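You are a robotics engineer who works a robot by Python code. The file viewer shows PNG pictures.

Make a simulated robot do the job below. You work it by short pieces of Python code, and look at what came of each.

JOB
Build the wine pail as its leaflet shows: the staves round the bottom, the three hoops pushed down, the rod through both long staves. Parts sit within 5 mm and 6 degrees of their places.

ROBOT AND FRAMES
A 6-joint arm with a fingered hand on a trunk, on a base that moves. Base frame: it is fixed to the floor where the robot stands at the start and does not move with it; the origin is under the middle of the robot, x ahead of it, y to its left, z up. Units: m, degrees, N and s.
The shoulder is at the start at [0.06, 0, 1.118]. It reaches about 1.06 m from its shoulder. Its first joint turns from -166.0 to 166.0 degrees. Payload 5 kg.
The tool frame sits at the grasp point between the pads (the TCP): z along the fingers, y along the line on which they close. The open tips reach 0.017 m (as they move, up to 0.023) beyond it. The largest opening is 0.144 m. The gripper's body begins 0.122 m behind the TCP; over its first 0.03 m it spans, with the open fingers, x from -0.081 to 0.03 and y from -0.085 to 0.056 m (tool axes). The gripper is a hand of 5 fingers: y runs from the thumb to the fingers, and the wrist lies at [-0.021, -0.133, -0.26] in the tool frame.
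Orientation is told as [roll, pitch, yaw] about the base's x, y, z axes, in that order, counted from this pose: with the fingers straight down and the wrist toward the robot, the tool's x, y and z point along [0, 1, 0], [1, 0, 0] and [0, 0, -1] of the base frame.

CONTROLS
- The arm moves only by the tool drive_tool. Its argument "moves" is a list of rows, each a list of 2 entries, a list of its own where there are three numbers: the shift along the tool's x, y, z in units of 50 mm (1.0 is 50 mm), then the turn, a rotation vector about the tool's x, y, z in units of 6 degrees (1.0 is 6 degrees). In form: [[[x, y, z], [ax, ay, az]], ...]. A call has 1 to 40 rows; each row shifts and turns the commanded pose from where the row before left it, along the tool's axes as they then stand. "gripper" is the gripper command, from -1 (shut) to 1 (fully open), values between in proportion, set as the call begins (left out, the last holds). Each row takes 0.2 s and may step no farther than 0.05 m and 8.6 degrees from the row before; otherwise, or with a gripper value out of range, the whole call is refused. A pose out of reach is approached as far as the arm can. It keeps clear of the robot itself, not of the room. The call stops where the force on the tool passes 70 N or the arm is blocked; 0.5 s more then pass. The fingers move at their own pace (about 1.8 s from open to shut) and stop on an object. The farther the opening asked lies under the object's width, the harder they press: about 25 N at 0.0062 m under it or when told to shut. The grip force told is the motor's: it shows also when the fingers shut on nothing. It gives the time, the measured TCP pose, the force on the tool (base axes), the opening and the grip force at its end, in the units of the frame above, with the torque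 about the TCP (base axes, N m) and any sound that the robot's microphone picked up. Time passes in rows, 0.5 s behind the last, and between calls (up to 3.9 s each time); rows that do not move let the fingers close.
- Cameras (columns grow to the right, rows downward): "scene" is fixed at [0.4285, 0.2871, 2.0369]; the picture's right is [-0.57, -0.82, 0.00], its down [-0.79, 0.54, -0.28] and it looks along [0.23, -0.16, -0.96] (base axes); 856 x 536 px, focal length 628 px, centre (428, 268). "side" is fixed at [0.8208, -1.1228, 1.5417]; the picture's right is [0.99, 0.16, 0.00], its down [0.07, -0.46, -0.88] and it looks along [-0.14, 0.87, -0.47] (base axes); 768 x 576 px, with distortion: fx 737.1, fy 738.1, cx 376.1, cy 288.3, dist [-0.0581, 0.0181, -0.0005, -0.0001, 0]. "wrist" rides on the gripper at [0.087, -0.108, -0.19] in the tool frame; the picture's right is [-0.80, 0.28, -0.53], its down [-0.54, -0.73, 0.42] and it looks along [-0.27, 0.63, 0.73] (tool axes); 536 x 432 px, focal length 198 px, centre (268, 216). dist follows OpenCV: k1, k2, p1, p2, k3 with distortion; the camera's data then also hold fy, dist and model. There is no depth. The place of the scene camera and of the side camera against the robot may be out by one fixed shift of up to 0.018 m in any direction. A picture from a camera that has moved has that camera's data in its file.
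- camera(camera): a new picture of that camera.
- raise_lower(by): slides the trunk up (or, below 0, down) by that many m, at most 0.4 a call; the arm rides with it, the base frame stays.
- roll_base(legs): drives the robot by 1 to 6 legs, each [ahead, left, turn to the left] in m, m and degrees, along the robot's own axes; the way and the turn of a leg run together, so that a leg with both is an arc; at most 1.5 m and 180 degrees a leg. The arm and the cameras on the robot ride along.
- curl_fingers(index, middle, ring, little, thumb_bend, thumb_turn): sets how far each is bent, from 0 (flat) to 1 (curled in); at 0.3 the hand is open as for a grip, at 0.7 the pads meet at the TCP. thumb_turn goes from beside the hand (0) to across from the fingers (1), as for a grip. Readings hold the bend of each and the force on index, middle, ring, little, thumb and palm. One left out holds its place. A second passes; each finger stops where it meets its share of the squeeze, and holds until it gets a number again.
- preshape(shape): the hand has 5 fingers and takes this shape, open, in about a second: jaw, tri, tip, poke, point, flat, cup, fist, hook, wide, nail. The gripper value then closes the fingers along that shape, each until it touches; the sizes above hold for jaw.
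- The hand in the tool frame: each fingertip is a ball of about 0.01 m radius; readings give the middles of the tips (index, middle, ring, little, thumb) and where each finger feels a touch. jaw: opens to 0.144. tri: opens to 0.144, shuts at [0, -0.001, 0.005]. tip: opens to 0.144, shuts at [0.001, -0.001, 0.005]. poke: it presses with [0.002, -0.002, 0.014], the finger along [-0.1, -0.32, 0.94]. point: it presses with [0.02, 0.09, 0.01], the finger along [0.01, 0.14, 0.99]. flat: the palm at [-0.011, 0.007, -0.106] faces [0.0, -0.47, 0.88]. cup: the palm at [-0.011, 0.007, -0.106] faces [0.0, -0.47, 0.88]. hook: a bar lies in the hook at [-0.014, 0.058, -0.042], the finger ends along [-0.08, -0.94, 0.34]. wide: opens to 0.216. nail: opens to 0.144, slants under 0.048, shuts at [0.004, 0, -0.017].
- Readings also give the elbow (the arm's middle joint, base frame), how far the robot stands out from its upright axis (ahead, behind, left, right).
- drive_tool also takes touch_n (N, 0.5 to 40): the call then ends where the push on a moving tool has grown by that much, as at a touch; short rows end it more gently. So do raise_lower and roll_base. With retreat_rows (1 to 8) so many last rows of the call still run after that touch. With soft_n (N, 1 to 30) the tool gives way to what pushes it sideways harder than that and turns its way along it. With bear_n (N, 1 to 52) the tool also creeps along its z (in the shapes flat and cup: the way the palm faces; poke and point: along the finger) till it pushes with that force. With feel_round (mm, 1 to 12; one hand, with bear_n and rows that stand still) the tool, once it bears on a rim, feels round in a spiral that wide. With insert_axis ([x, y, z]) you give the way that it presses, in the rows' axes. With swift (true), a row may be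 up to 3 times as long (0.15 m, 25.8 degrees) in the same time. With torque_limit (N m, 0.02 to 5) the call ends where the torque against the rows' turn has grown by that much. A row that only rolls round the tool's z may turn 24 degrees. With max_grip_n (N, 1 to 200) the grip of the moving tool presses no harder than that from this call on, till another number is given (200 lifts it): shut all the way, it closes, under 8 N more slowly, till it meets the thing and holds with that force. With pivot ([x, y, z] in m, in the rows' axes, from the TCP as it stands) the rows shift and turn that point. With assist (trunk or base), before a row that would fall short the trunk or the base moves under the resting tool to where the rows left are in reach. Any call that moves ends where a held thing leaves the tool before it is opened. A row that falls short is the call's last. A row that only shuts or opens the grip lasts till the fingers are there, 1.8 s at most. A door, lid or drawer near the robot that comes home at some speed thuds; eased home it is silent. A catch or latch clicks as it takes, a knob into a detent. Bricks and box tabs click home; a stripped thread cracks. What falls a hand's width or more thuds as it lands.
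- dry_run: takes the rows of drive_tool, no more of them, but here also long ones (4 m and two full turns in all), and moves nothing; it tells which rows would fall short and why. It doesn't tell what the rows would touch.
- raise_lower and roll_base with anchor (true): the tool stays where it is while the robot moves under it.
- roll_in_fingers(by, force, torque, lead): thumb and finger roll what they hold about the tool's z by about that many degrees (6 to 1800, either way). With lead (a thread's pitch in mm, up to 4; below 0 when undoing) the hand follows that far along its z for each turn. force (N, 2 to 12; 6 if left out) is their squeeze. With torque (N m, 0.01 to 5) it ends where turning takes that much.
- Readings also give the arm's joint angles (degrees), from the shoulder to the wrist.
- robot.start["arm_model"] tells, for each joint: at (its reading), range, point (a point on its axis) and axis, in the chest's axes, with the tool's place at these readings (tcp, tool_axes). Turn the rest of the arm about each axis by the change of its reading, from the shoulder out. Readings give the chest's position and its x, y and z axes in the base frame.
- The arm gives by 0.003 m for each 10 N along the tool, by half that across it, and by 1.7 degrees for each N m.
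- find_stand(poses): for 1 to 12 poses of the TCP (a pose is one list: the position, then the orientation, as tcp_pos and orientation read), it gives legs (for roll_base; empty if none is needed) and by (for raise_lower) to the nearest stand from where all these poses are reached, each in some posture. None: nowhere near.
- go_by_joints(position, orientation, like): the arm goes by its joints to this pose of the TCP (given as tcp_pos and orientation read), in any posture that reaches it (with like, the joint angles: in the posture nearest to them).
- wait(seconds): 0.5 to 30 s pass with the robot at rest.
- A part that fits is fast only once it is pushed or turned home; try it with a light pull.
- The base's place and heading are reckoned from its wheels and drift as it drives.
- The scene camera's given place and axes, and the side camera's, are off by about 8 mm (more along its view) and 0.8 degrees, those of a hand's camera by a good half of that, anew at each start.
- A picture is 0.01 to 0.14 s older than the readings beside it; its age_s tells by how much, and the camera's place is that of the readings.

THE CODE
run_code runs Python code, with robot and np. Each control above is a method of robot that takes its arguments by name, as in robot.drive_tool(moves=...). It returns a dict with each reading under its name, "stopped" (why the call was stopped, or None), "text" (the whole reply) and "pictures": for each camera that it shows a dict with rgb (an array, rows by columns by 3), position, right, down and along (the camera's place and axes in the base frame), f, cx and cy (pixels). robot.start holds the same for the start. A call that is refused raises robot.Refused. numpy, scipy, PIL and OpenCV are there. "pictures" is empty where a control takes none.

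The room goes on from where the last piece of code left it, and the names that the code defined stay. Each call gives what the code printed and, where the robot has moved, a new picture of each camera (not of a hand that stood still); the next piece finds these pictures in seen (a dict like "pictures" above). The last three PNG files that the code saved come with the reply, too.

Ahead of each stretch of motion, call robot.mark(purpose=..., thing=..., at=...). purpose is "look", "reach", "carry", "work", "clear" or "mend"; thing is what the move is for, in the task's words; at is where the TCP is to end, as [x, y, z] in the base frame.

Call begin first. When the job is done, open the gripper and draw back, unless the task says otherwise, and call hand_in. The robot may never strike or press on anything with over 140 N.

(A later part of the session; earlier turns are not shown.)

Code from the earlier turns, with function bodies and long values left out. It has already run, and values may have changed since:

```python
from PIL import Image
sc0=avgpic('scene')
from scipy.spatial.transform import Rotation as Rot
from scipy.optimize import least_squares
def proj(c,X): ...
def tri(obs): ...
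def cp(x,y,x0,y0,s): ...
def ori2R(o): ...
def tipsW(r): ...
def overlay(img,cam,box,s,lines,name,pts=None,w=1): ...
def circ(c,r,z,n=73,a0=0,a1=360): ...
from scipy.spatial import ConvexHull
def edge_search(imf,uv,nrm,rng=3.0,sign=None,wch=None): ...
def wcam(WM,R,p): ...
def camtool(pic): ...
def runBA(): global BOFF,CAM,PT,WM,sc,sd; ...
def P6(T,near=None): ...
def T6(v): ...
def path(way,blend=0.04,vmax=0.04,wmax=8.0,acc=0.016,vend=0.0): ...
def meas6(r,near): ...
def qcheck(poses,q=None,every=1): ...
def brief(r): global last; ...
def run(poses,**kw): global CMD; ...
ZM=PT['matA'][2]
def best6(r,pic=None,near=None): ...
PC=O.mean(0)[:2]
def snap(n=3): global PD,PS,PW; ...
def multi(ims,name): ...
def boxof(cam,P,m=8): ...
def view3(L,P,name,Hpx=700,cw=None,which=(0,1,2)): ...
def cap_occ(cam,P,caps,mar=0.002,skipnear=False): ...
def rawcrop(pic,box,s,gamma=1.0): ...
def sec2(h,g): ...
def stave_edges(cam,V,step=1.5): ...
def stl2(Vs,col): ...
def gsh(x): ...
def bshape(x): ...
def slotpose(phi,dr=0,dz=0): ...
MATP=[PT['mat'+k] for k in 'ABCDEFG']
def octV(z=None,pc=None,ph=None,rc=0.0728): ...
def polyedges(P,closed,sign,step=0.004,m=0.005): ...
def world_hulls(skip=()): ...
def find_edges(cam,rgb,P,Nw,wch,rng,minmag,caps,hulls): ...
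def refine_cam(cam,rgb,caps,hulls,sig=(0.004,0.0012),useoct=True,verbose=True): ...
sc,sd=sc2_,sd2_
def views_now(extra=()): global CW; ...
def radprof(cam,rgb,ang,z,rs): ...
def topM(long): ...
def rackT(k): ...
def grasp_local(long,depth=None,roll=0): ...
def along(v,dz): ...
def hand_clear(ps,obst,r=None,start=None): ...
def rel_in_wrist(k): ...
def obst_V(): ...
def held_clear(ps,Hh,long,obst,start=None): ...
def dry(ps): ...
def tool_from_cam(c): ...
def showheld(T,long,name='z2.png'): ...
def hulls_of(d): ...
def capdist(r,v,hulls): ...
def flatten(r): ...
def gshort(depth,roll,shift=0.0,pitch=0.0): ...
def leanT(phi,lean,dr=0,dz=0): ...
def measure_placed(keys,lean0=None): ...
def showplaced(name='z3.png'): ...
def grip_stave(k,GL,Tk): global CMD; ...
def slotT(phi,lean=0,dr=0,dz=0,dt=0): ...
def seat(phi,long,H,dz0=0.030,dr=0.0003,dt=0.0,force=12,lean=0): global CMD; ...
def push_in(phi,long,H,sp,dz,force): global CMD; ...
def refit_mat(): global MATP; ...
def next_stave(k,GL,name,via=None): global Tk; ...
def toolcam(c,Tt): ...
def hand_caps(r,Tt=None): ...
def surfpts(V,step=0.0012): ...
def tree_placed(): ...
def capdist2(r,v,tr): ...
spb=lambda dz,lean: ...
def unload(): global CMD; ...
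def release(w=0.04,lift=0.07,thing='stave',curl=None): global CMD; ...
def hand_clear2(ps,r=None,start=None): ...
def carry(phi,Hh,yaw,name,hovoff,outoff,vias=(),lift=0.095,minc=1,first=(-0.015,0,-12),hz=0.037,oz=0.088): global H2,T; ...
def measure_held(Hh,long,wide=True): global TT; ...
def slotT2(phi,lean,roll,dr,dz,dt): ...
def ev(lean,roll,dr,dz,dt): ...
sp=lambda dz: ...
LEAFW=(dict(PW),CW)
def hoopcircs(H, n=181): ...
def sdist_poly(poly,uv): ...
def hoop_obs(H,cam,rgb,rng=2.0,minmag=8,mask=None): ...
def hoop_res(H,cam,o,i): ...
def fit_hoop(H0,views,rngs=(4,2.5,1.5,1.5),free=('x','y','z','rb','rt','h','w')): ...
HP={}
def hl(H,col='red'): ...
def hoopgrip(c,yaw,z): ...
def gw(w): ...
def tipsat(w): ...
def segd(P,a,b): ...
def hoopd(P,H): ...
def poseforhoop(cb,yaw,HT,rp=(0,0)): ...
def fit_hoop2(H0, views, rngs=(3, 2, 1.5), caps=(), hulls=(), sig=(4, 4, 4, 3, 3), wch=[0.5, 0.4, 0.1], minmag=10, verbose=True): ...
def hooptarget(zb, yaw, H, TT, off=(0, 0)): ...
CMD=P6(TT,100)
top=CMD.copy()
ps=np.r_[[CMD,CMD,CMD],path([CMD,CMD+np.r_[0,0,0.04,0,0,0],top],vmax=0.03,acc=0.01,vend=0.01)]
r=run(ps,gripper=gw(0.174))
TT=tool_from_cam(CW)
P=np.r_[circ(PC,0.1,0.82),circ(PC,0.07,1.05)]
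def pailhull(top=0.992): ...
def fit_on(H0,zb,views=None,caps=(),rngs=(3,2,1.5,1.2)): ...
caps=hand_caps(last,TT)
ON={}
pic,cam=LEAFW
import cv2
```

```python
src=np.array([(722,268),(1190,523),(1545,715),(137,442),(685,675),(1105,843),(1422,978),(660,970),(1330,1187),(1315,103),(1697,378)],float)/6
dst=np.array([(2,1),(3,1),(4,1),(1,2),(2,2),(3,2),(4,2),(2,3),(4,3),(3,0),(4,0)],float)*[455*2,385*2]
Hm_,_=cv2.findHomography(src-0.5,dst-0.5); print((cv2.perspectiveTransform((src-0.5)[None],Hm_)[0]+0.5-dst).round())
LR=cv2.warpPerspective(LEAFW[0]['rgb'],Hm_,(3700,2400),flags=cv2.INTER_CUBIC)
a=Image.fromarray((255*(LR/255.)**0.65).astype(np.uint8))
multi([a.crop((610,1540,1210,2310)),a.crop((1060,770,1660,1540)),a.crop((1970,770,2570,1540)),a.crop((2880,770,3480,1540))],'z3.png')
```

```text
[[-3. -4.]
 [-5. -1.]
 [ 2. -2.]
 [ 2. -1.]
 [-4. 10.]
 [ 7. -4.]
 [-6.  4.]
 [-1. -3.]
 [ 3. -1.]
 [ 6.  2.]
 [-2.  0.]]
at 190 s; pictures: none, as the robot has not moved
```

View /workdir/runs/start0/z3.png

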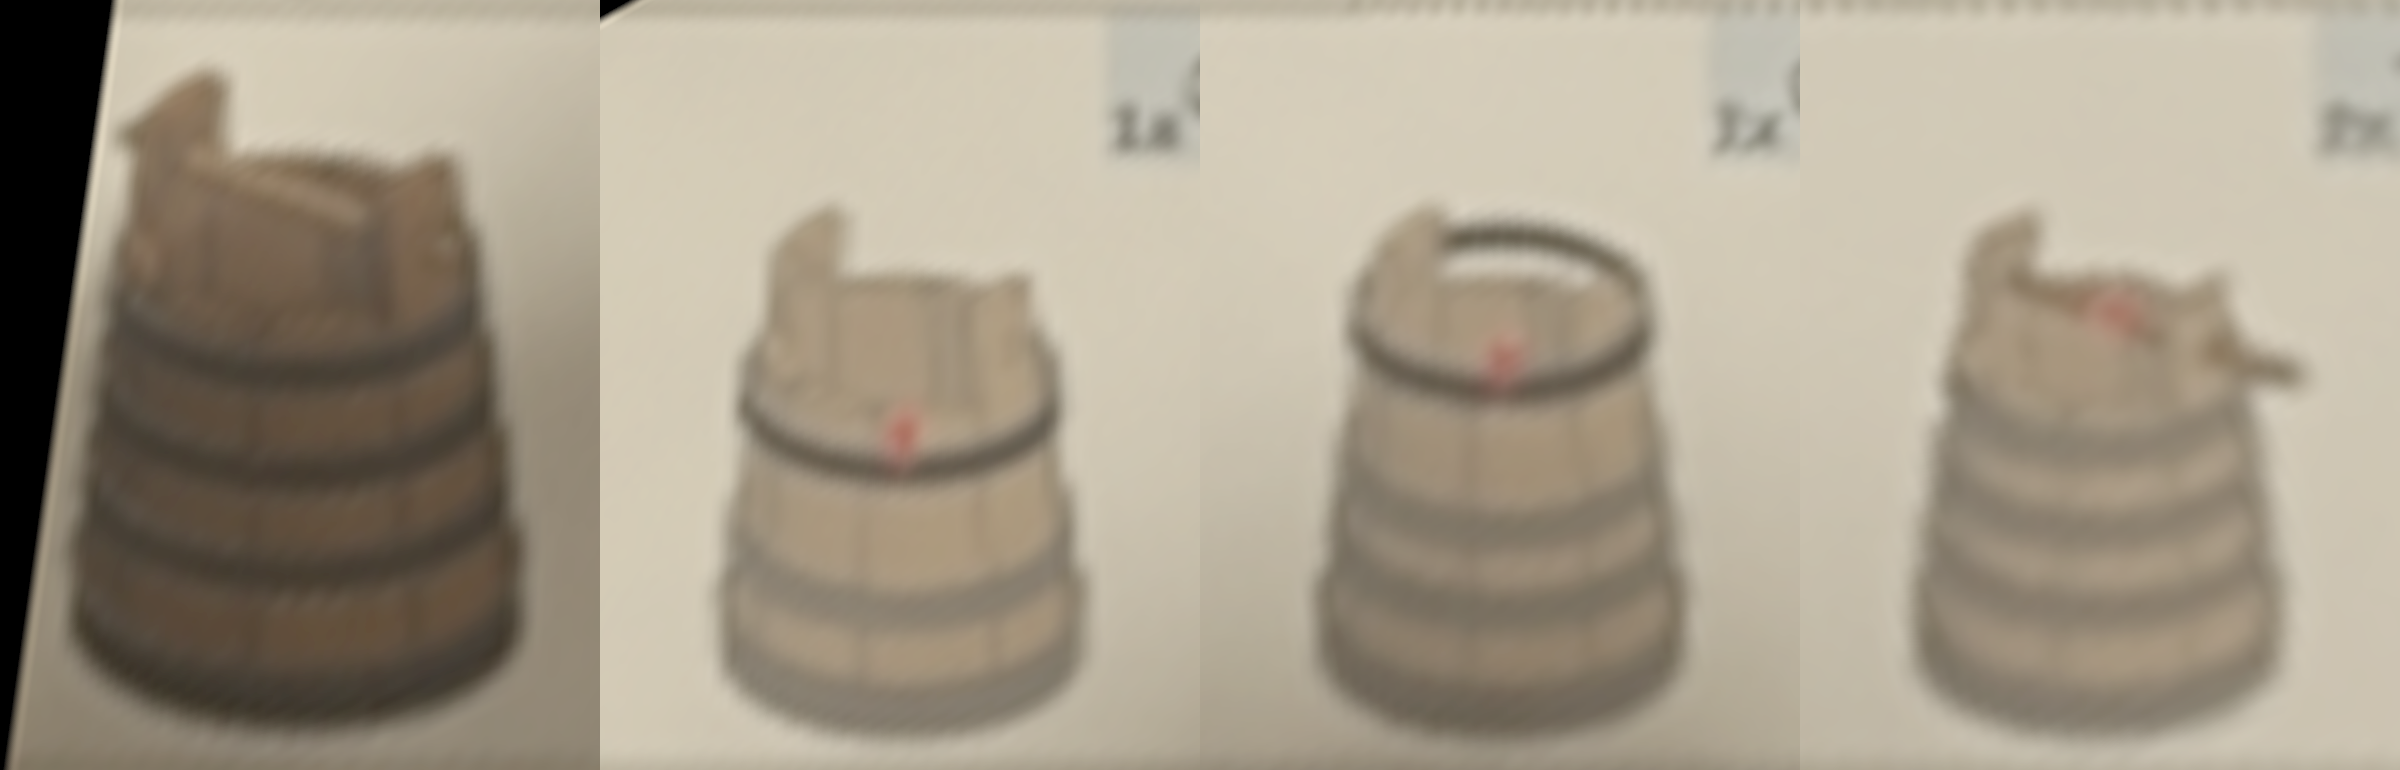

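```python
from scipy.ndimage import gaussian_filter1d
def prof(img,xc,y0,y1,hw=28):
    return img[y0:y1,xc-hw:xc+hw].astype(float).mean(1)
from scipy.signal import find_peaks
for nm,xc,y0 in (('final',610+300,1540),('s6',1060+305,770),('s7',1970+303,770),('s8',2880+300,770)):
    p=prof(LR,xc,y0,y0+790); R_=p[:,0]; g=gaussian_filter1d(R_,2.5,order=1)
    up,_=find_peaks(g,height=0.2,distance=15); dn,_=find_peaks(-g,height=0.2,distance=15)
    print(nm,'dark->light',up,g[up].round(1),'light->dark',dn,g[dn].round(1))
    ch=gaussian_filter1d((p[:,0]-p[:,2])/p.sum(1),4); mn,_=find_peaks(-ch,prominence=0.01); print('   chroma minima',mn)
# same for scene picture
for pic in (PS,sc0):
    a=np.array([(523,322),(115,212)],float)
print(Image.open('/workdir/runs/start0/leafr.png').size)
L2=np.array(Image.open('/workdir/runs/start0/leafr.png').convert('RGB'))
for nm,xc,y0,y1 in (('final',492,880,1260),('s6',722,560,875),('s7',1177,560,875),('s8',1628,560,875)):
    p=prof(L2,xc,y0,y1,14); g=gaussian_filter1d(p[:,0],1.5,order=1)
    up,_=find_peaks(g,height=0.5,distance=8); dn,_=find_peaks(-g,height=0.5,distance=8)
    print(nm,'dark->light',up,g[up].round(1),'light->dark',dn,g[dn].round(1))
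```

```text
final dark->light [ 19 180 391 492 593 732 782] [1.7 1.2 0.9 1.  1.1 2.7 0.4] light->dark [153 206 266 298 356 457 558 671 760] [-4.8 -1.2 -0.2 -0.3 -1.1 -0.8 -0.7 -0.8 -0.7]
   chroma minima [192 245 372 463 563 697 745]
s6 dark->light [ 17 296 410 487 633 738 785] [2.2 0.8 0.7 3.4 1.4 3.4 1. ] light->dark [  3 273 458 590 683 714 764] [-0.6 -3.7 -3.2 -1.8 -1.7 -0.2 -1.2]
   chroma minima [ 30 493 612 751]
s7 dark->light [ 12 191 250 298 329 407 552 634 739] [2.5 0.2 6.2 0.7 0.6 2.8 1.2 1.  2.2] light->dark [ 35 223 275 349 378 440 510 590 683 781] [-0.2 -6.  -3.4 -0.7 -2.7 -0.2 -1.6 -1.4 -1.3 -1. ]
   chroma minima [210 259 415 533 614 752]
s8 dark->light [ 11 244 297 318 471 552 632 739 786] [2.  0.3 0.3 0.6 1.3 1.3 1.2 2.8 0.6] light->dark [272 346 392 428 509 590 684 768] [-3.1 -0.3 -0.3 -1.2 -1.5 -1.4 -1.3 -0.8]
   chroma minima [ 28 447 753]
(1900, 1300)
final dark->light [  2  54  78 103 149 187 237 288 360] [ 4.5  3.4  8.2  1.   1.4  3.3  3.9  4.4 12.7] light->dark [ 11  66  91 139 169 220 249 274 300 327 347 372] [ -1.4 -17.5  -5.4  -1.2  -3.8  -2.9  -0.5  -2.3  -1.1  -2.6  -2.2  -5.5]
s6 dark->light [ 48  70 110 128 141 167 206 229 241 276 295] [ 2.4  4.5  0.6  1.   1.1 11.2  0.7  0.8  4.3  0.9 12.2] light->dark [ 59 119 152 179 219 266 283 307] [-12.3  -0.8 -10.3  -1.9  -5.5  -5.6  -2.3  -6.6]
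s7 dark->light [ 23  50  71  87 104 128 169 201 242 276 295] [ 3.2 25.8  4.8  2.7  0.7 10.9  0.9  4.9  3.5  1.1 10.7] light->dark [ 35  60  97 115 140 179 219 266 284 307] [-21.  -17.   -3.9  -8.9  -2.   -6.   -5.1  -4.9  -2.6  -3.4]
s8 dark->light [ 49  70  86 129 148 160 189 201 242 276 295] [ 2.4  4.1  4.3  2.   0.5  4.8  0.9  5.2  4.3  0.6 12.1] light->dark [ 61  78  98 121 139 179 219 266 284 307] [-11.8  -2.7  -1.9  -1.4  -5.3  -6.2  -5.3  -5.4  -2.   -6.4]
at 190 s; pictures: none, as the robot has not moved
```

```python
ZT={'L':0.8775,'M':0.920,'S':0.963}
def rst(z): return 0.0835-0.1175*(z-0.853)
def tippose(ph,r_,z,yaw,tip,rp=(0,0)):
    R=ori2R([rp[0],rp[1],yaw]); q=np.r_[PC[0]+r_*np.cos(np.radians(ph)),PC[1]+r_*np.sin(np.radians(ph)),z]
    return np.r_[q-R@tip,rp[0],rp[1],yaw]
th=np.array(last['fingertips'][4]); print(th)
CMD=P6(TT,100)
pre=tippose(113,0.0905,0.922,100,th)
way=[CMD,tippose(113,0.098,1.05,100,th),pre]
ps=path(way,blend=[0.045],vmax=0.035,acc=0.012); print(len(ps)); Q=qcheck(ps); print(Q[-1].round())
d=hand_clear2(ps)
print([np.round(T6(v)[0]@th+v[:3]-np.r_[PC[:2],0],3).tolist() for v in ps])
```

```text
[ 0.     -0.0978 -0.0071]
12
q min [ -10.    9.    0.   97.    3.   65. -153.] max [  10.   20.    0.  115.   29.  102. -132.] maxstep [4. 3. 0. 3. 3. 5. 4.] err 0.0
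[ -10.   20.    0.  115.   29.   65. -139.]
hand [68 55 35 28 28 34 40 22 14  9 12 19] th1
[[0.015, -0.092, 1.071], [0.01, -0.074, 1.069], [0.002, -0.046, 1.066], [-0.008, -0.014, 1.062], [-0.017, 0.018, 1.058], [-0.026, 0.05, 1.055], [-0.035, 0.078, 1.041], [-0.037, 0.088, 1.01], [-0.037, 0.086, 0.977], [-0.036, 0.085, 0.947], [-0.036, 0.084, 0.929], [-0.035, 0.083, 0.922]]
at 190 s; pictures: none, as the robot has not moved
```

```python
robot.mark(purpose='reach',thing='largest hoop',at=list(tippose(113,0.0877,0.905,100,th)[:3]))
r=run(ps)
snap(4); vs=views_now(); TT=tool_from_cam(CW); print(P6(TT,100).round(4),CMD.round(4))
th=np.array(last['fingertips'][4]); q=TT[0]@th+TT[1]; print('tip r,z',np.linalg.norm(q[:2]-PC[:2]),q[2],'gap',np.linalg.norm(q[:2]-PC[:2])-rst(q[2])-0.0101)
caps=hand_caps(last,TT); H=fit_on(HP['L'],0.878,caps=caps)
P=np.r_[circ(q,0.05,0.85),circ(q,0.05,0.97)]
b=boxof(CW,P); b=(max(b[0],0),b[1],b[2],min(b[3],432))
multi([overlay(PW['rgb'],CW,b,7,hl(H),None,[([q],'lime')]),overlay(PS['rgb'],sc,boxof(sc,P),11,hl(H),None,[([q],'lime')])],'z1.png')
```

```text
t 192.4 stop None | tcp [0.6453, 0.1794, 0.9144] [0.2, 0.3, 99.9] | F [0.3, 0.8, -0.2] T [0.02, -0.01, 0.0] | w 0.1739 grip 0.0 [0.0, 0.0, 0.1, 0.1, 0.0, 0.0] | q [-9.8, 19.7, 0.0, 115.1, 28.7, 65.4, -138.5]
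   joints allow a turn about the tool's z of : [70.0, -40.0]
  meas-cmd [-0.6  0.2 -0.5  0.2  0.3 -0.1]
cam [ 0.08  0.12 -0.04] [-2.7 -1.2  7.7] [(48, 0.03, 0.15)]
[ 0.6449  0.1779  0.9222  0.1951  0.3379 99.9646] [  0.6459   0.1792   0.9149   0.       0.     100.    ]
tip r,z 0.0897858227137191 0.9298275433940665 gap 0.005213059062521909
hoop c-PC [-0.   0.1] zb 0.878 tilt 0.79 low side at -34.0 res 0.13 [22, 18, 75, 76, 0, 0]
at 192 s; pictures: scene, wrist, side
```

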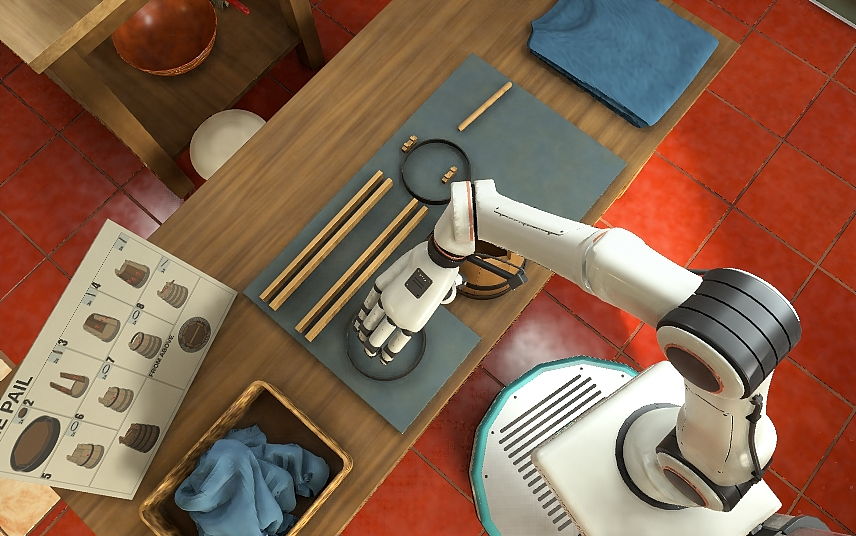

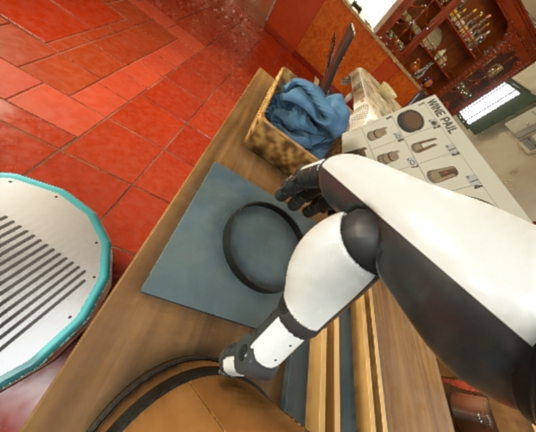

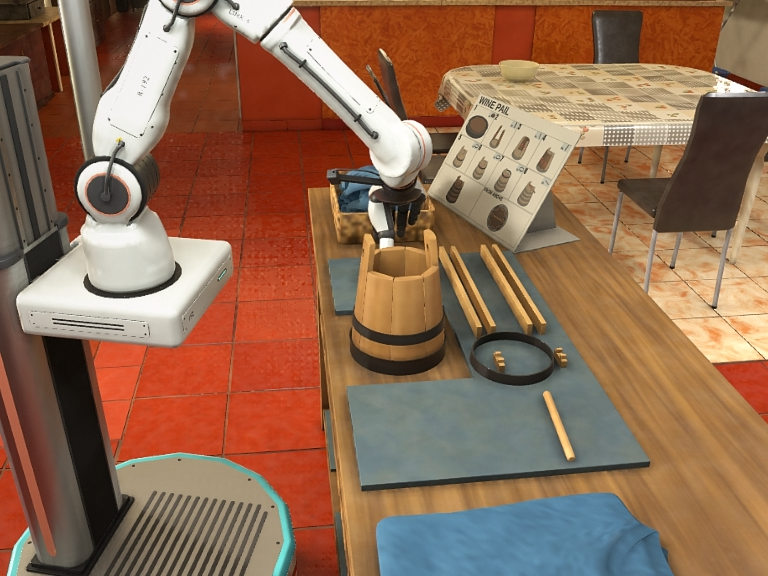

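```python
c0=wcam(WM,*camtool(PW))
def ringlines(): return [(circ(PC,0.088,0.8483,145),'cyan'),(circ(PC,0.088,0.819,145),'cyan')]
def front(L,cam):
    out=[]
    for P_,col in L:
        P_=np.array(P_); z=(P_-cam['t'])@cam['R'][2]; 
        if (z>0.02).all(): out.append((P_,col))
    return out
Lq=hl(HP['M'],'yellow')+hl(H)+ringlines()+[(np.array(MATP),'lime')] if np.array(MATP).shape[1]==3 else hl(HP['M'],'yellow')+hl(H)+ringlines()
multi([overlay(PW['rgb'],c,(70,150,330,432),4,front(Lq,c),None) for c in (c0,CW)],'z1.png'); print(np.round(MATP,4))
```

```text
[[ 1.0999 -0.2585  0.8295]
 [ 0.6954 -0.3721  0.8296]
 [ 0.6321 -0.1461  0.8297]
 [ 0.8395 -0.0878  0.8294]
 [ 0.771   0.154   0.8297]
 [ 0.5633  0.0956  0.8297]
 [ 0.499   0.3219  0.8295]]
at 192 s; pictures: none, as the robot has not moved
```

View /workdir/runs/start0/z1.png

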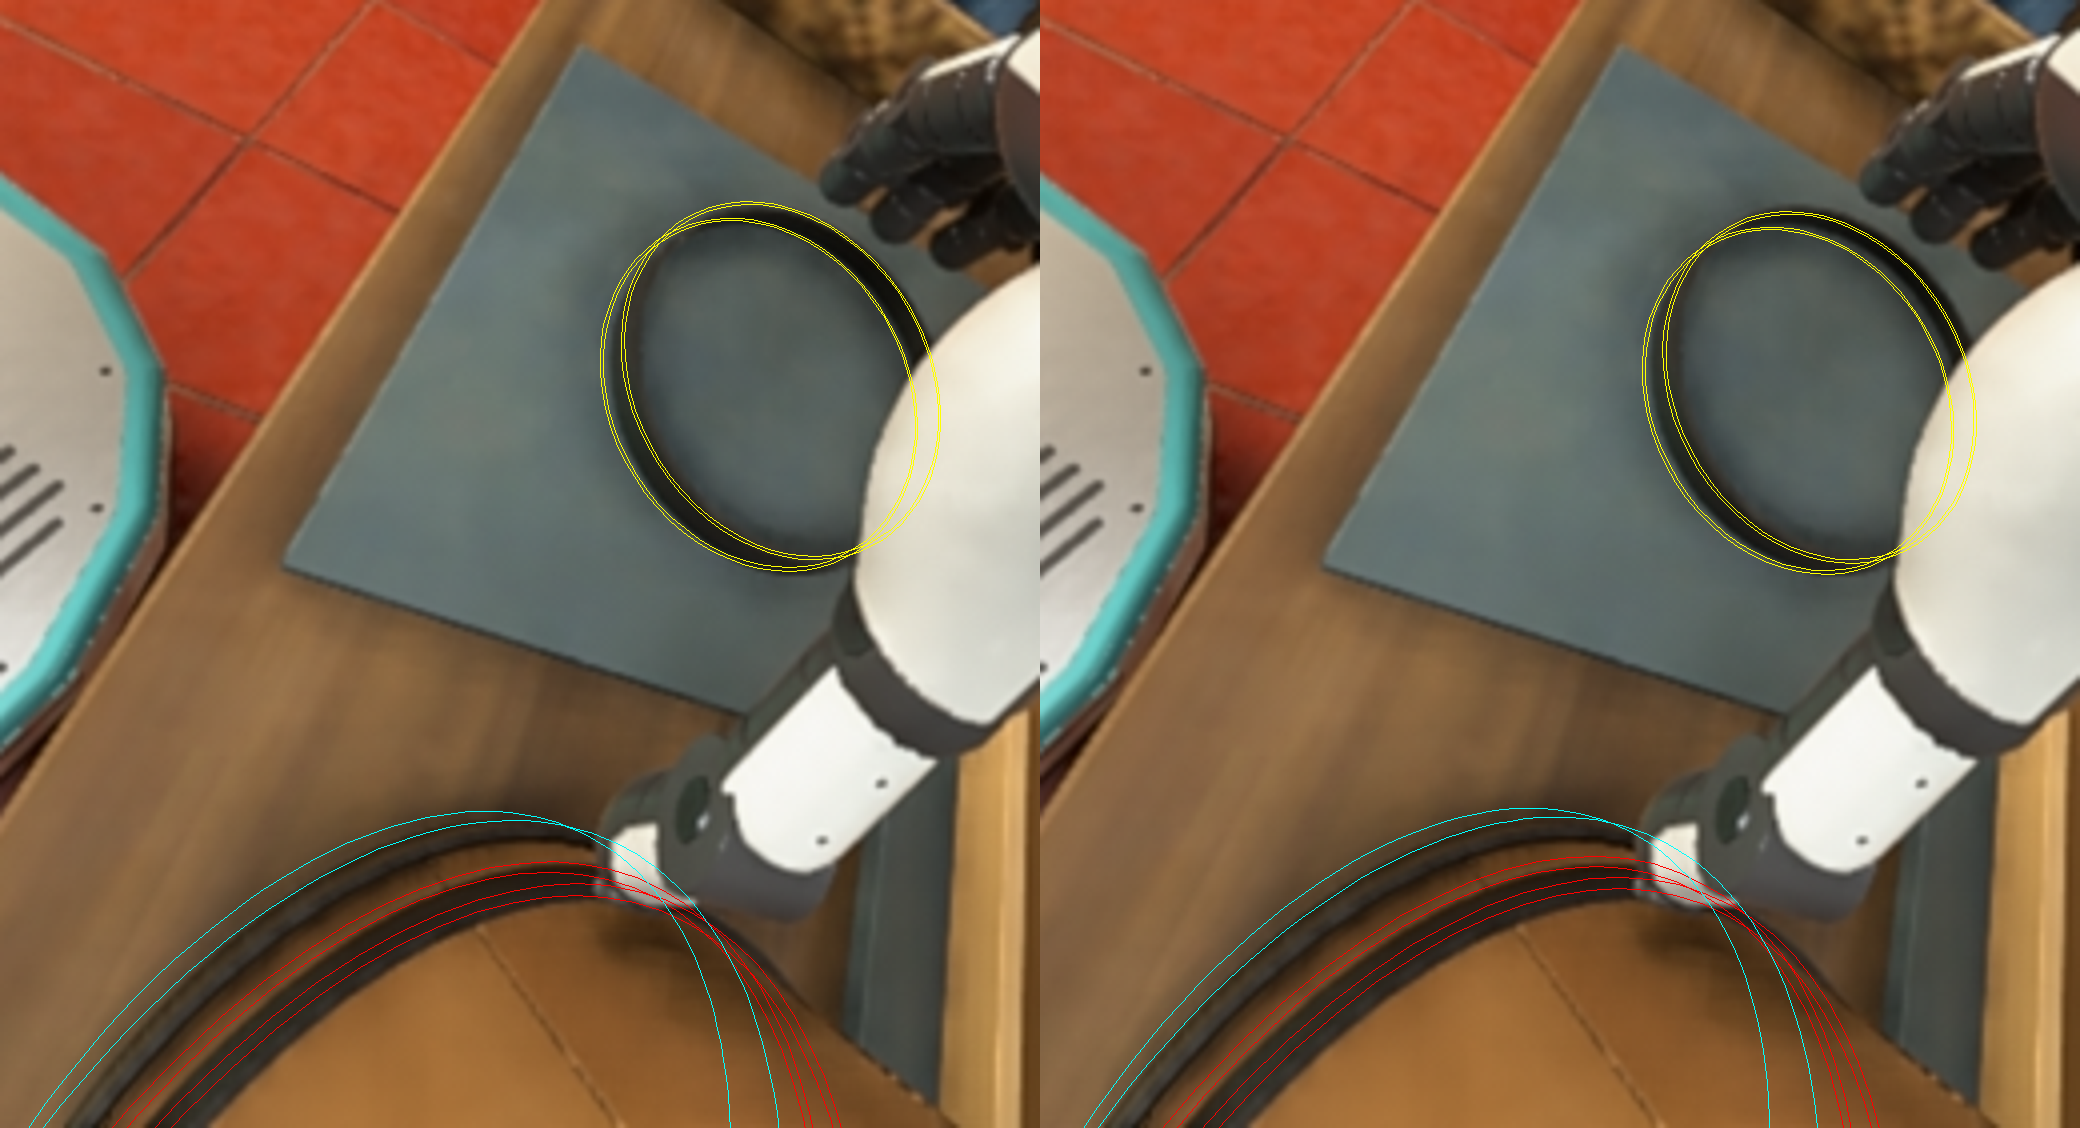

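```python
CW=c0; CMD=best6(last,PW)
a=tippose(113,0.0875,0.9145,100,th); b=tippose(113,0.081,0.9115,100,th)
robot.mark(purpose='work',thing='largest hoop',at=list(tippose(113,0.0877,0.902,100,th)[:3]))
r=run(np.r_[path([CMD,a],vmax=0.005,acc=0.005,vend=0.002),path([a,b],vmax=0.0013,acc=0.002,vend=0.0013)],touch_n=2)
q=tipsW(r)[4]; print('tip r,z',np.linalg.norm(q[:2]-PC[:2]),q[2],'gap',np.linalg.norm(q[:2]-PC[:2])-rst(q[2])-0.0101,r['fingertips'][4])
```

```text
t 194.0 stop stopped in row 6: the force on the tool changed by as much as was asked; the commanded pose now lies on the row's line, as far along as the tool got | tcp [0.6462, 0.1757, 0.907] [-0.1, -0.2, 100.0] | F [-0.4, 2.5, -0.6] T [0.07, 0.01, 0.05] | w 0.1749 grip 0.0 [0.1, 0.0, 0.0, 0.0, 2.0, 0.0] | q [-9.1, 20.4, 0.0, 115.5, 29.6, 64.8, -140.2]
   touch : [None, None, None, None, [-0.0064, -0.1067, 0.003]]
   joints allow a turn about the tool's z of : [170.0, -40.0]
   stopped in row 6 : the force on the tool changed by as much as was asked; the commanded pose now lies on the row's line, as far along as the tool got
tip r,z 0.08851427835058297 0.9117624151726976 gap 0.0018188621333749388 [0.0004, -0.0965, -0.0051]
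at 194 s; pictures: scene, wrist, side
```

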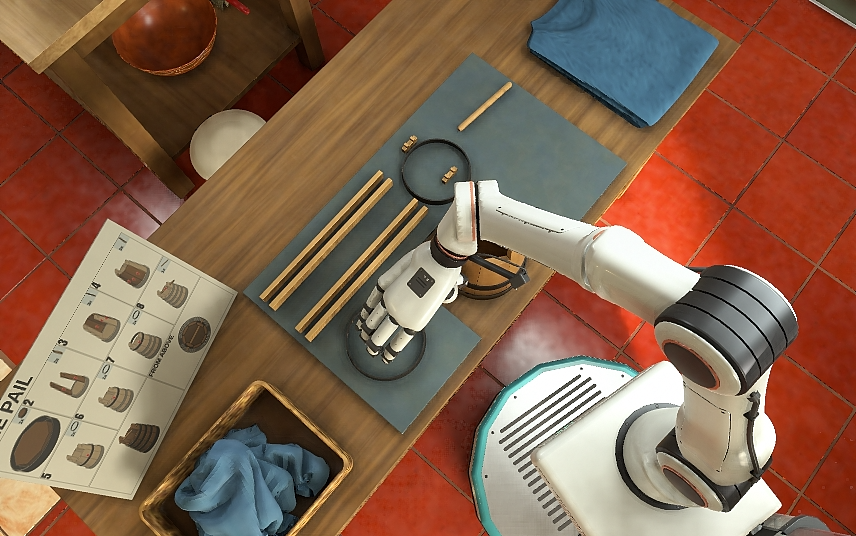

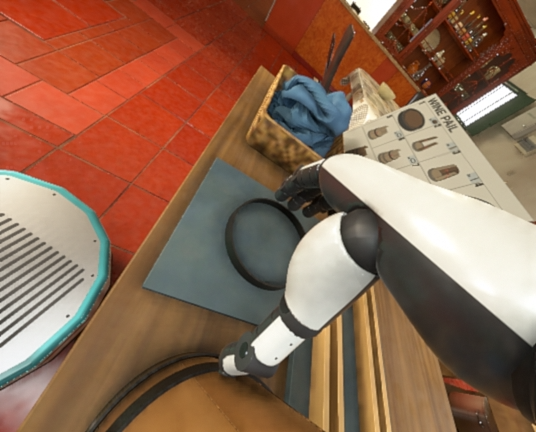

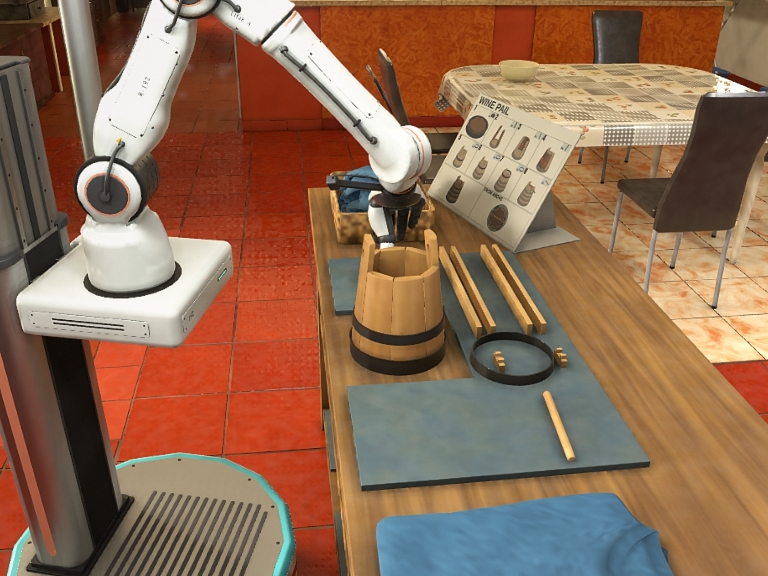

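```python
er=np.r_[np.cos(np.radians(113)),np.sin(np.radians(113)),0]
a=CMD+np.r_[er*0.0009+[0,0,-0.007],0,0,0]; b=a+np.r_[[0,0,-0.013],0,0,0]
r=run(np.r_[path([CMD,a],vmax=0.0035,acc=0.004,vend=0.003),path([a,b],vmax=0.002,acc=0.003,vend=0.002)],touch_n=15)
print(r['fingertips'][4])
snap(5); CW=wcam(WM,*camtool(PW)); caps=hand_caps(last,T6(best6(last,PW))); H=fit_on(HP['L'],0.878,[(sc,PS['rgb']),(sd,PD['rgb'])],caps=caps)
multi([rawcrop(PW,(150,310,300,420),7,0.7),rawcrop(PD,(340,280,460,385),7)],'z1.png')
```

```text
t 196.7 stop stopped in row 10: the force on the tool changed by as much as was asked; the commanded pose now lies on the row's line, as far along as the tool got | tcp [0.6445, 0.1773, 0.8942] [-0.1, 1.1, 99.9] | F [-2.9, 5.6, 2.9] T [-0.39, -0.05, -0.14] | w 0.1759 grip 0.1 [0.0, 0.1, 0.0, 0.0, 11.8, 0.0] | q [-10.0, 21.6, 0.0, 115.6, 30.1, 62.4, -139.3]
   touch : [None, None, None, None, [0.0009, -0.1094, 0.0007]]
   joints allow a turn about the tool's z of : [70.0, -40.0]
   stopped in row 10 : the force on the tool changed by as much as was asked; the commanded pose now lies on the row's line, as far along as the tool got
[0.0045, -0.0987, -0.0087]
hoop c-PC [-0.  0.] zb 0.8772 tilt 0.54 low side at 66.0 res 0.12 [14, 10, 75, 75]
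at 197 s; pictures: scene, wrist, side, z1.png
```

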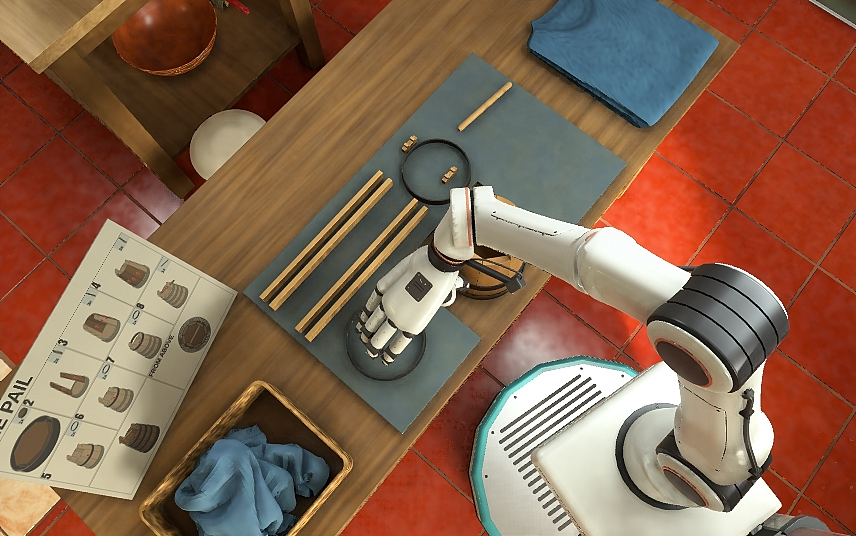

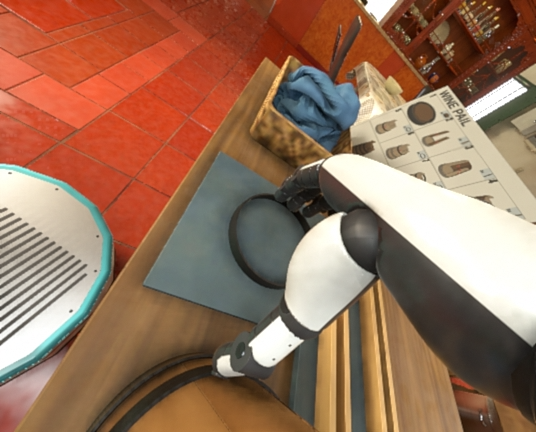

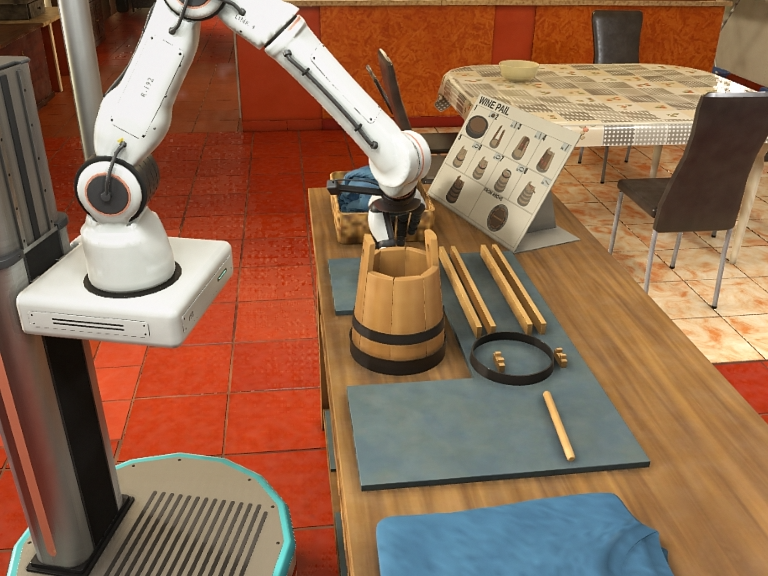

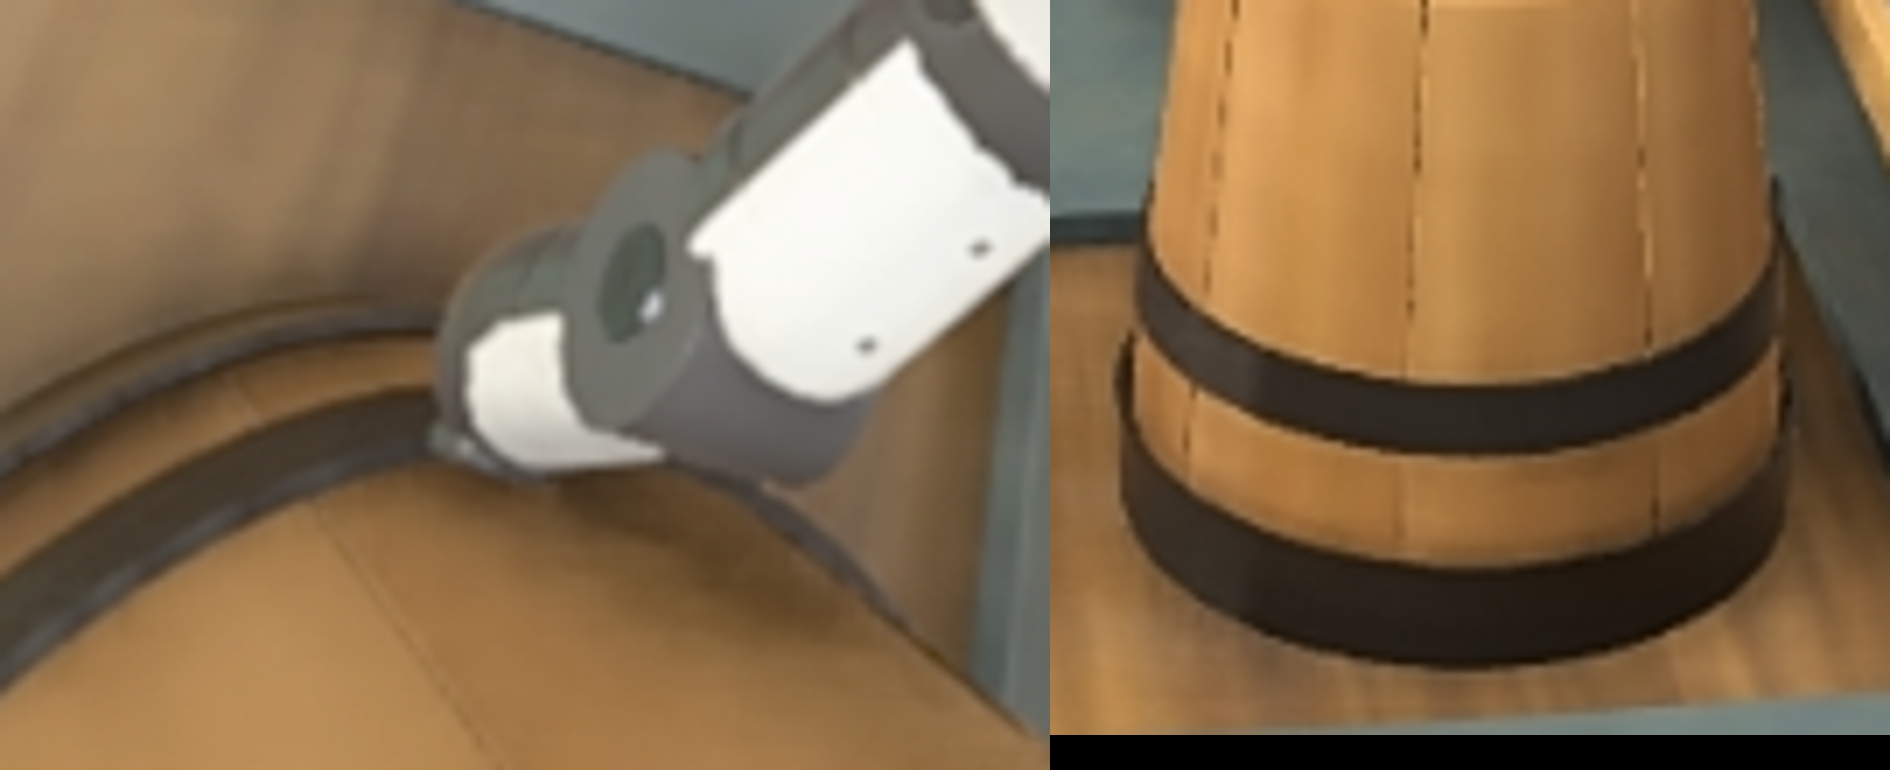

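```python
ON['L']=H
print('basket',tri([(sc,np.array([351,465.])),(sd,np.array([336,213.]))]),tri([(sc,np.array([260,383.])),(sd,np.array([434,210.]))]))
H2=fit_hoop(HP['M'],[(sc,PS['rgb']),(CW,PW['rgb'])],free=('x','y'),rngs=(3,1.5))
cM=HP['M']['c']; gM=hoopgrip(cM,100,ZM+0.0172); gM[:2]-=0.001*np.array([np.cos(np.radians(100)),np.sin(np.radians(100))])
CMD=meas6(last,100)+np.r_[0,0,-0.002,0,-0.8,0]
robot.mark(purpose='reach',thing='middle hoop',at=list(gM[:3]))
hov=gM+np.r_[0,0,0.024,0,0,0]
ps=path([CMD,CMD+np.r_[er*0.006+[0,0,0.008],0,0,0],np.r_[gM[:2],0.892,0,0,100],hov],blend=[0.005,0.02],vmax=0.03,acc=0.01); print(len(ps)); qcheck(ps)
r=run(ps,gripper=gw(0.168)); print(r['fingertips'])
snap(3); CW=wcam(WM,*camtool(PW)); caps=hand_caps(last,T6(best6(last,PW)))
Hw=fit_hoop2(HP['M'],[(CW,PW['rgb'])],caps=caps,sig=(6,6,3,0.1,0.1),rngs=(4,2,1.5),wch=[0.2,0.4,0.4],minmag=8); print((Hw['c']-cM).round(4))
Hs_=fit_hoop2(HP['M'],[(sc,PS['rgb'])],caps=caps,sig=(6,6,0.1,0.1,0.1),wch=[0.2,0.4,0.4],minmag=8); print((Hs_['c']-cM).round(4))
overlay(PW['rgb'],CW,(150,150,340,400),4,hl(Hw),'z1.png')
```

```text
basket (array([0.5005, 0.4211, 0.9006]), [array([0.6, 0.6]), array([ 0.6, -0.1])]) (array([0.7164, 0.4846, 0.8965]), [array([-1.2, -1.3]), array([-1.4,  0.3])])
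{'c': [664.4, 253.5, 829.5], 'rb': 77.3, 'rt': 75.8, 'h': 18.0, 'w': 1.3} rms 0.68
6
q min [ -17.   21.    0.  110.   31.   58. -140.] max [ -10.   28.    0.  116.   36.   63. -134.] maxstep [3. 2. 0. 2. 2. 1. 2.] err 0.0
t 198.4 stop None | tcp [0.6622, 0.2495, 0.8709] [-0.1, -0.3, 100.0] | F [-0.2, 0.6, -0.2] T [0.02, -0.03, 0.03] | w 0.1667 grip 0.1 [0.1, 0.0, 0.0, 0.1, 0.0, 0.0] | q [-17.0, 28.3, 0.0, 109.6, 35.9, 58.7, -135.7]
   joints allow a turn about the tool's z of : [60.0, -50.0]
  meas-cmd [ 2.  -1.3  0.2 -0.1 -0.3  0. ]
[[0.0091, 0.0934, -0.0031], [-0.0141, 0.0933, -0.0012], [-0.0389, 0.0949, -0.0067], [-0.0609, 0.0893, -0.0339], [-0.0009, -0.0941, -0.0032]]
hoop c-PC [-32.3 254.2] zb 0.8287 tilt 0.77 low side at -90.0 res 0.17 [(74, 48)]
[ 0.0029  0.0014 -0.0009]
hoop c-PC [-35.2 251.8] zb 0.8295 tilt 0.02 low side at -106.0 res 0.25 [(55, 45)]
[ 0.    -0.001  0.   ]
at 198 s; pictures: scene, wrist, side, z1.png
```

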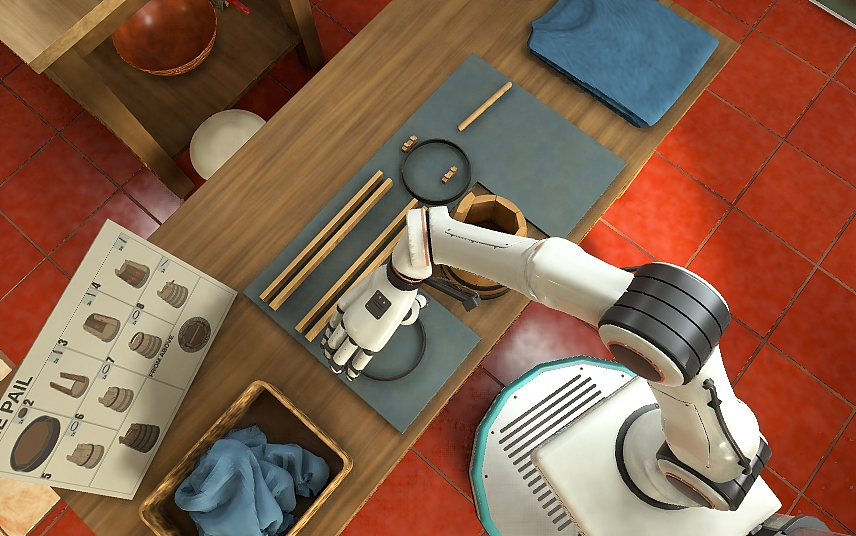

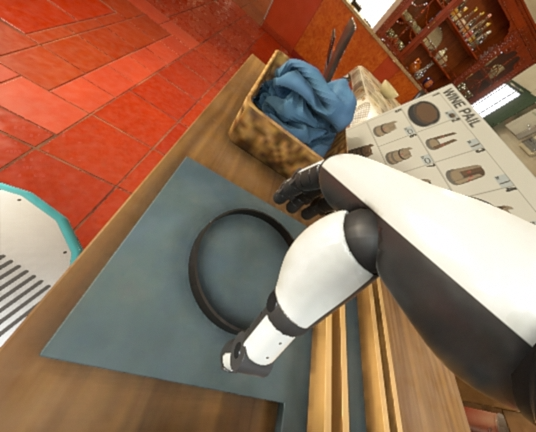

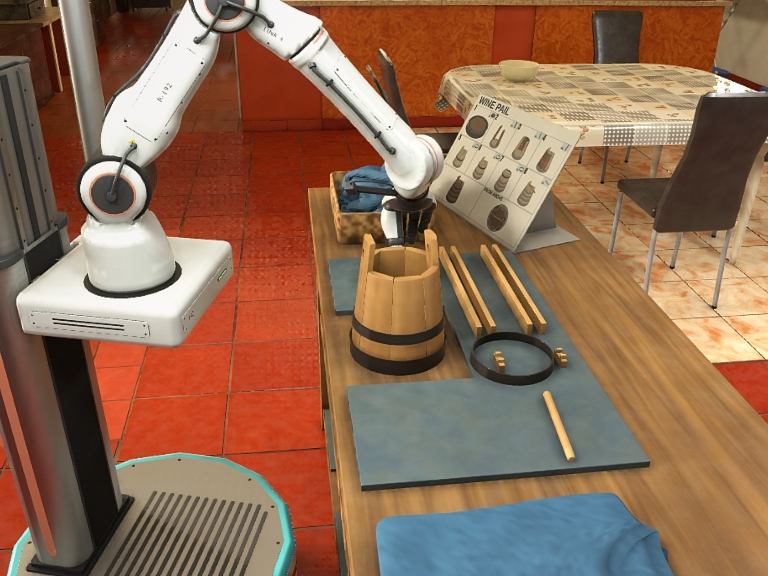

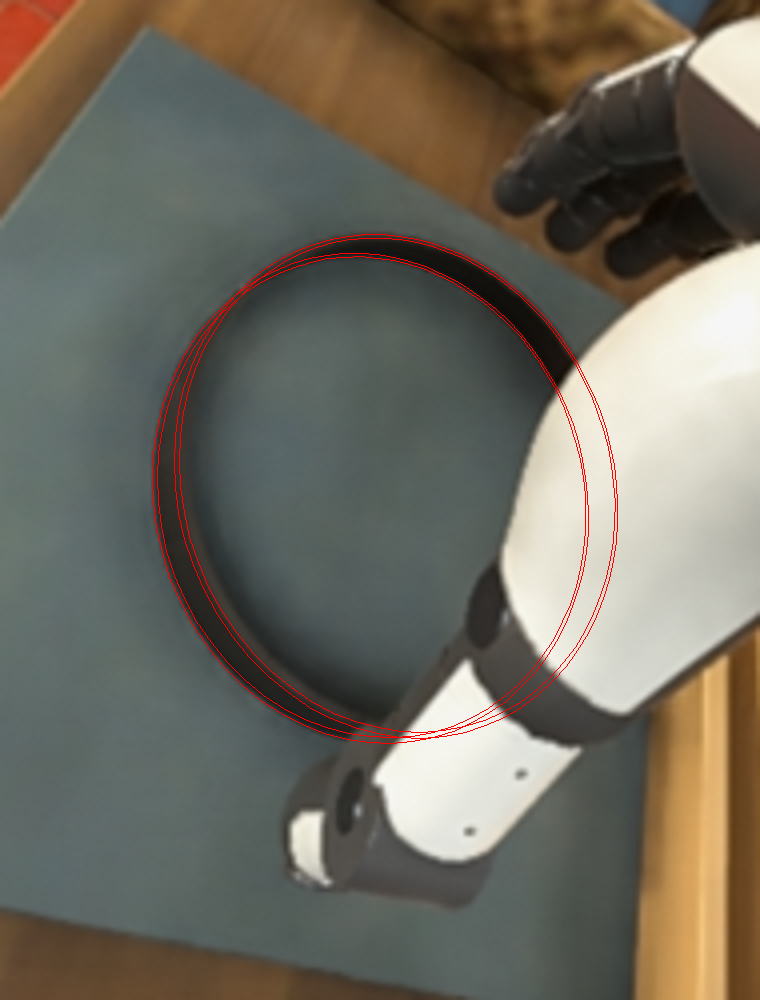

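```python
CMD=(P6(camtool(PW),100)+best6(last,PW))/2
gM=hoopgrip(Hw['c'],100,ZM-0.0005+0.0172); gM[:2]-=0.001*np.array([np.cos(np.radians(100)),np.sin(np.radians(100))]); print(CMD.round(4),gM.round(4))
r=run(path([CMD,gM],vmax=0.012,acc=0.006))
r=run(np.array([gM]*4),gripper=gw(0.141)); print(r['fingertips'],r['bend'])
```

```text
[  0.6627   0.2501   0.8711   0.0097  -0.3456 100.0104] [  0.6631   0.2522   0.8462   0.       0.     100.    ]
t 199.4 stop None | tcp [0.6612, 0.2506, 0.8463] [0.0, -0.3, 99.9] | F [0.1, 0.4, -0.2] T [0.0, -0.03, 0.0] | w 0.167 grip 0.0 [0.0, 0.1, 0.0, 0.0, 0.0, 0.0] | q [-17.3, 31.1, 0.0, 109.5, 38.5, 56.6, -137.8]
   joints allow a turn about the tool's z of : [50.0, -50.0]
  meas-cmd [-1.9 -1.6  0.1  0.  -0.3 -0.1]
t 201.1 stop None | tcp [0.6627, 0.2546, 0.8528] [0.1, -0.7, 100.0] | F [-2.6, 3.6, 9.1] T [0.19, 0.15, -0.07] | w 0.1406 grip 4.4 [12.8, 3.7, 0.6, 0.0, 12.5, 0.1] | q [-17.3, 30.9, 0.0, 109.3, 38.5, 57.0, -137.8]
   mean force : [-0.52, 0.77, 3.5]
   touch : [[0.0079, 0.0742, 0.0022], [-0.0146, 0.0736, 0.0061], [-0.0345, 0.0667, 0.0028], None, [0.0005, -0.076, -0.0006]]
   joints allow a turn about the tool's z of : [50.0, -50.0]
  meas-cmd [-0.4  2.4  6.6  0.1 -0.7  0. ]
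[[0.0088, 0.0815, 0.0037], [-0.0157, 0.0821, 0.0046], [-0.0388, 0.0747, -0.0009], [-0.0611, 0.0742, -0.0231], [0.0005, -0.086, 0.0017]] [0.29, 0.3, 0.34, 0.35, 0.18, 0.97]
at 201 s; pictures: scene, wrist, side
```

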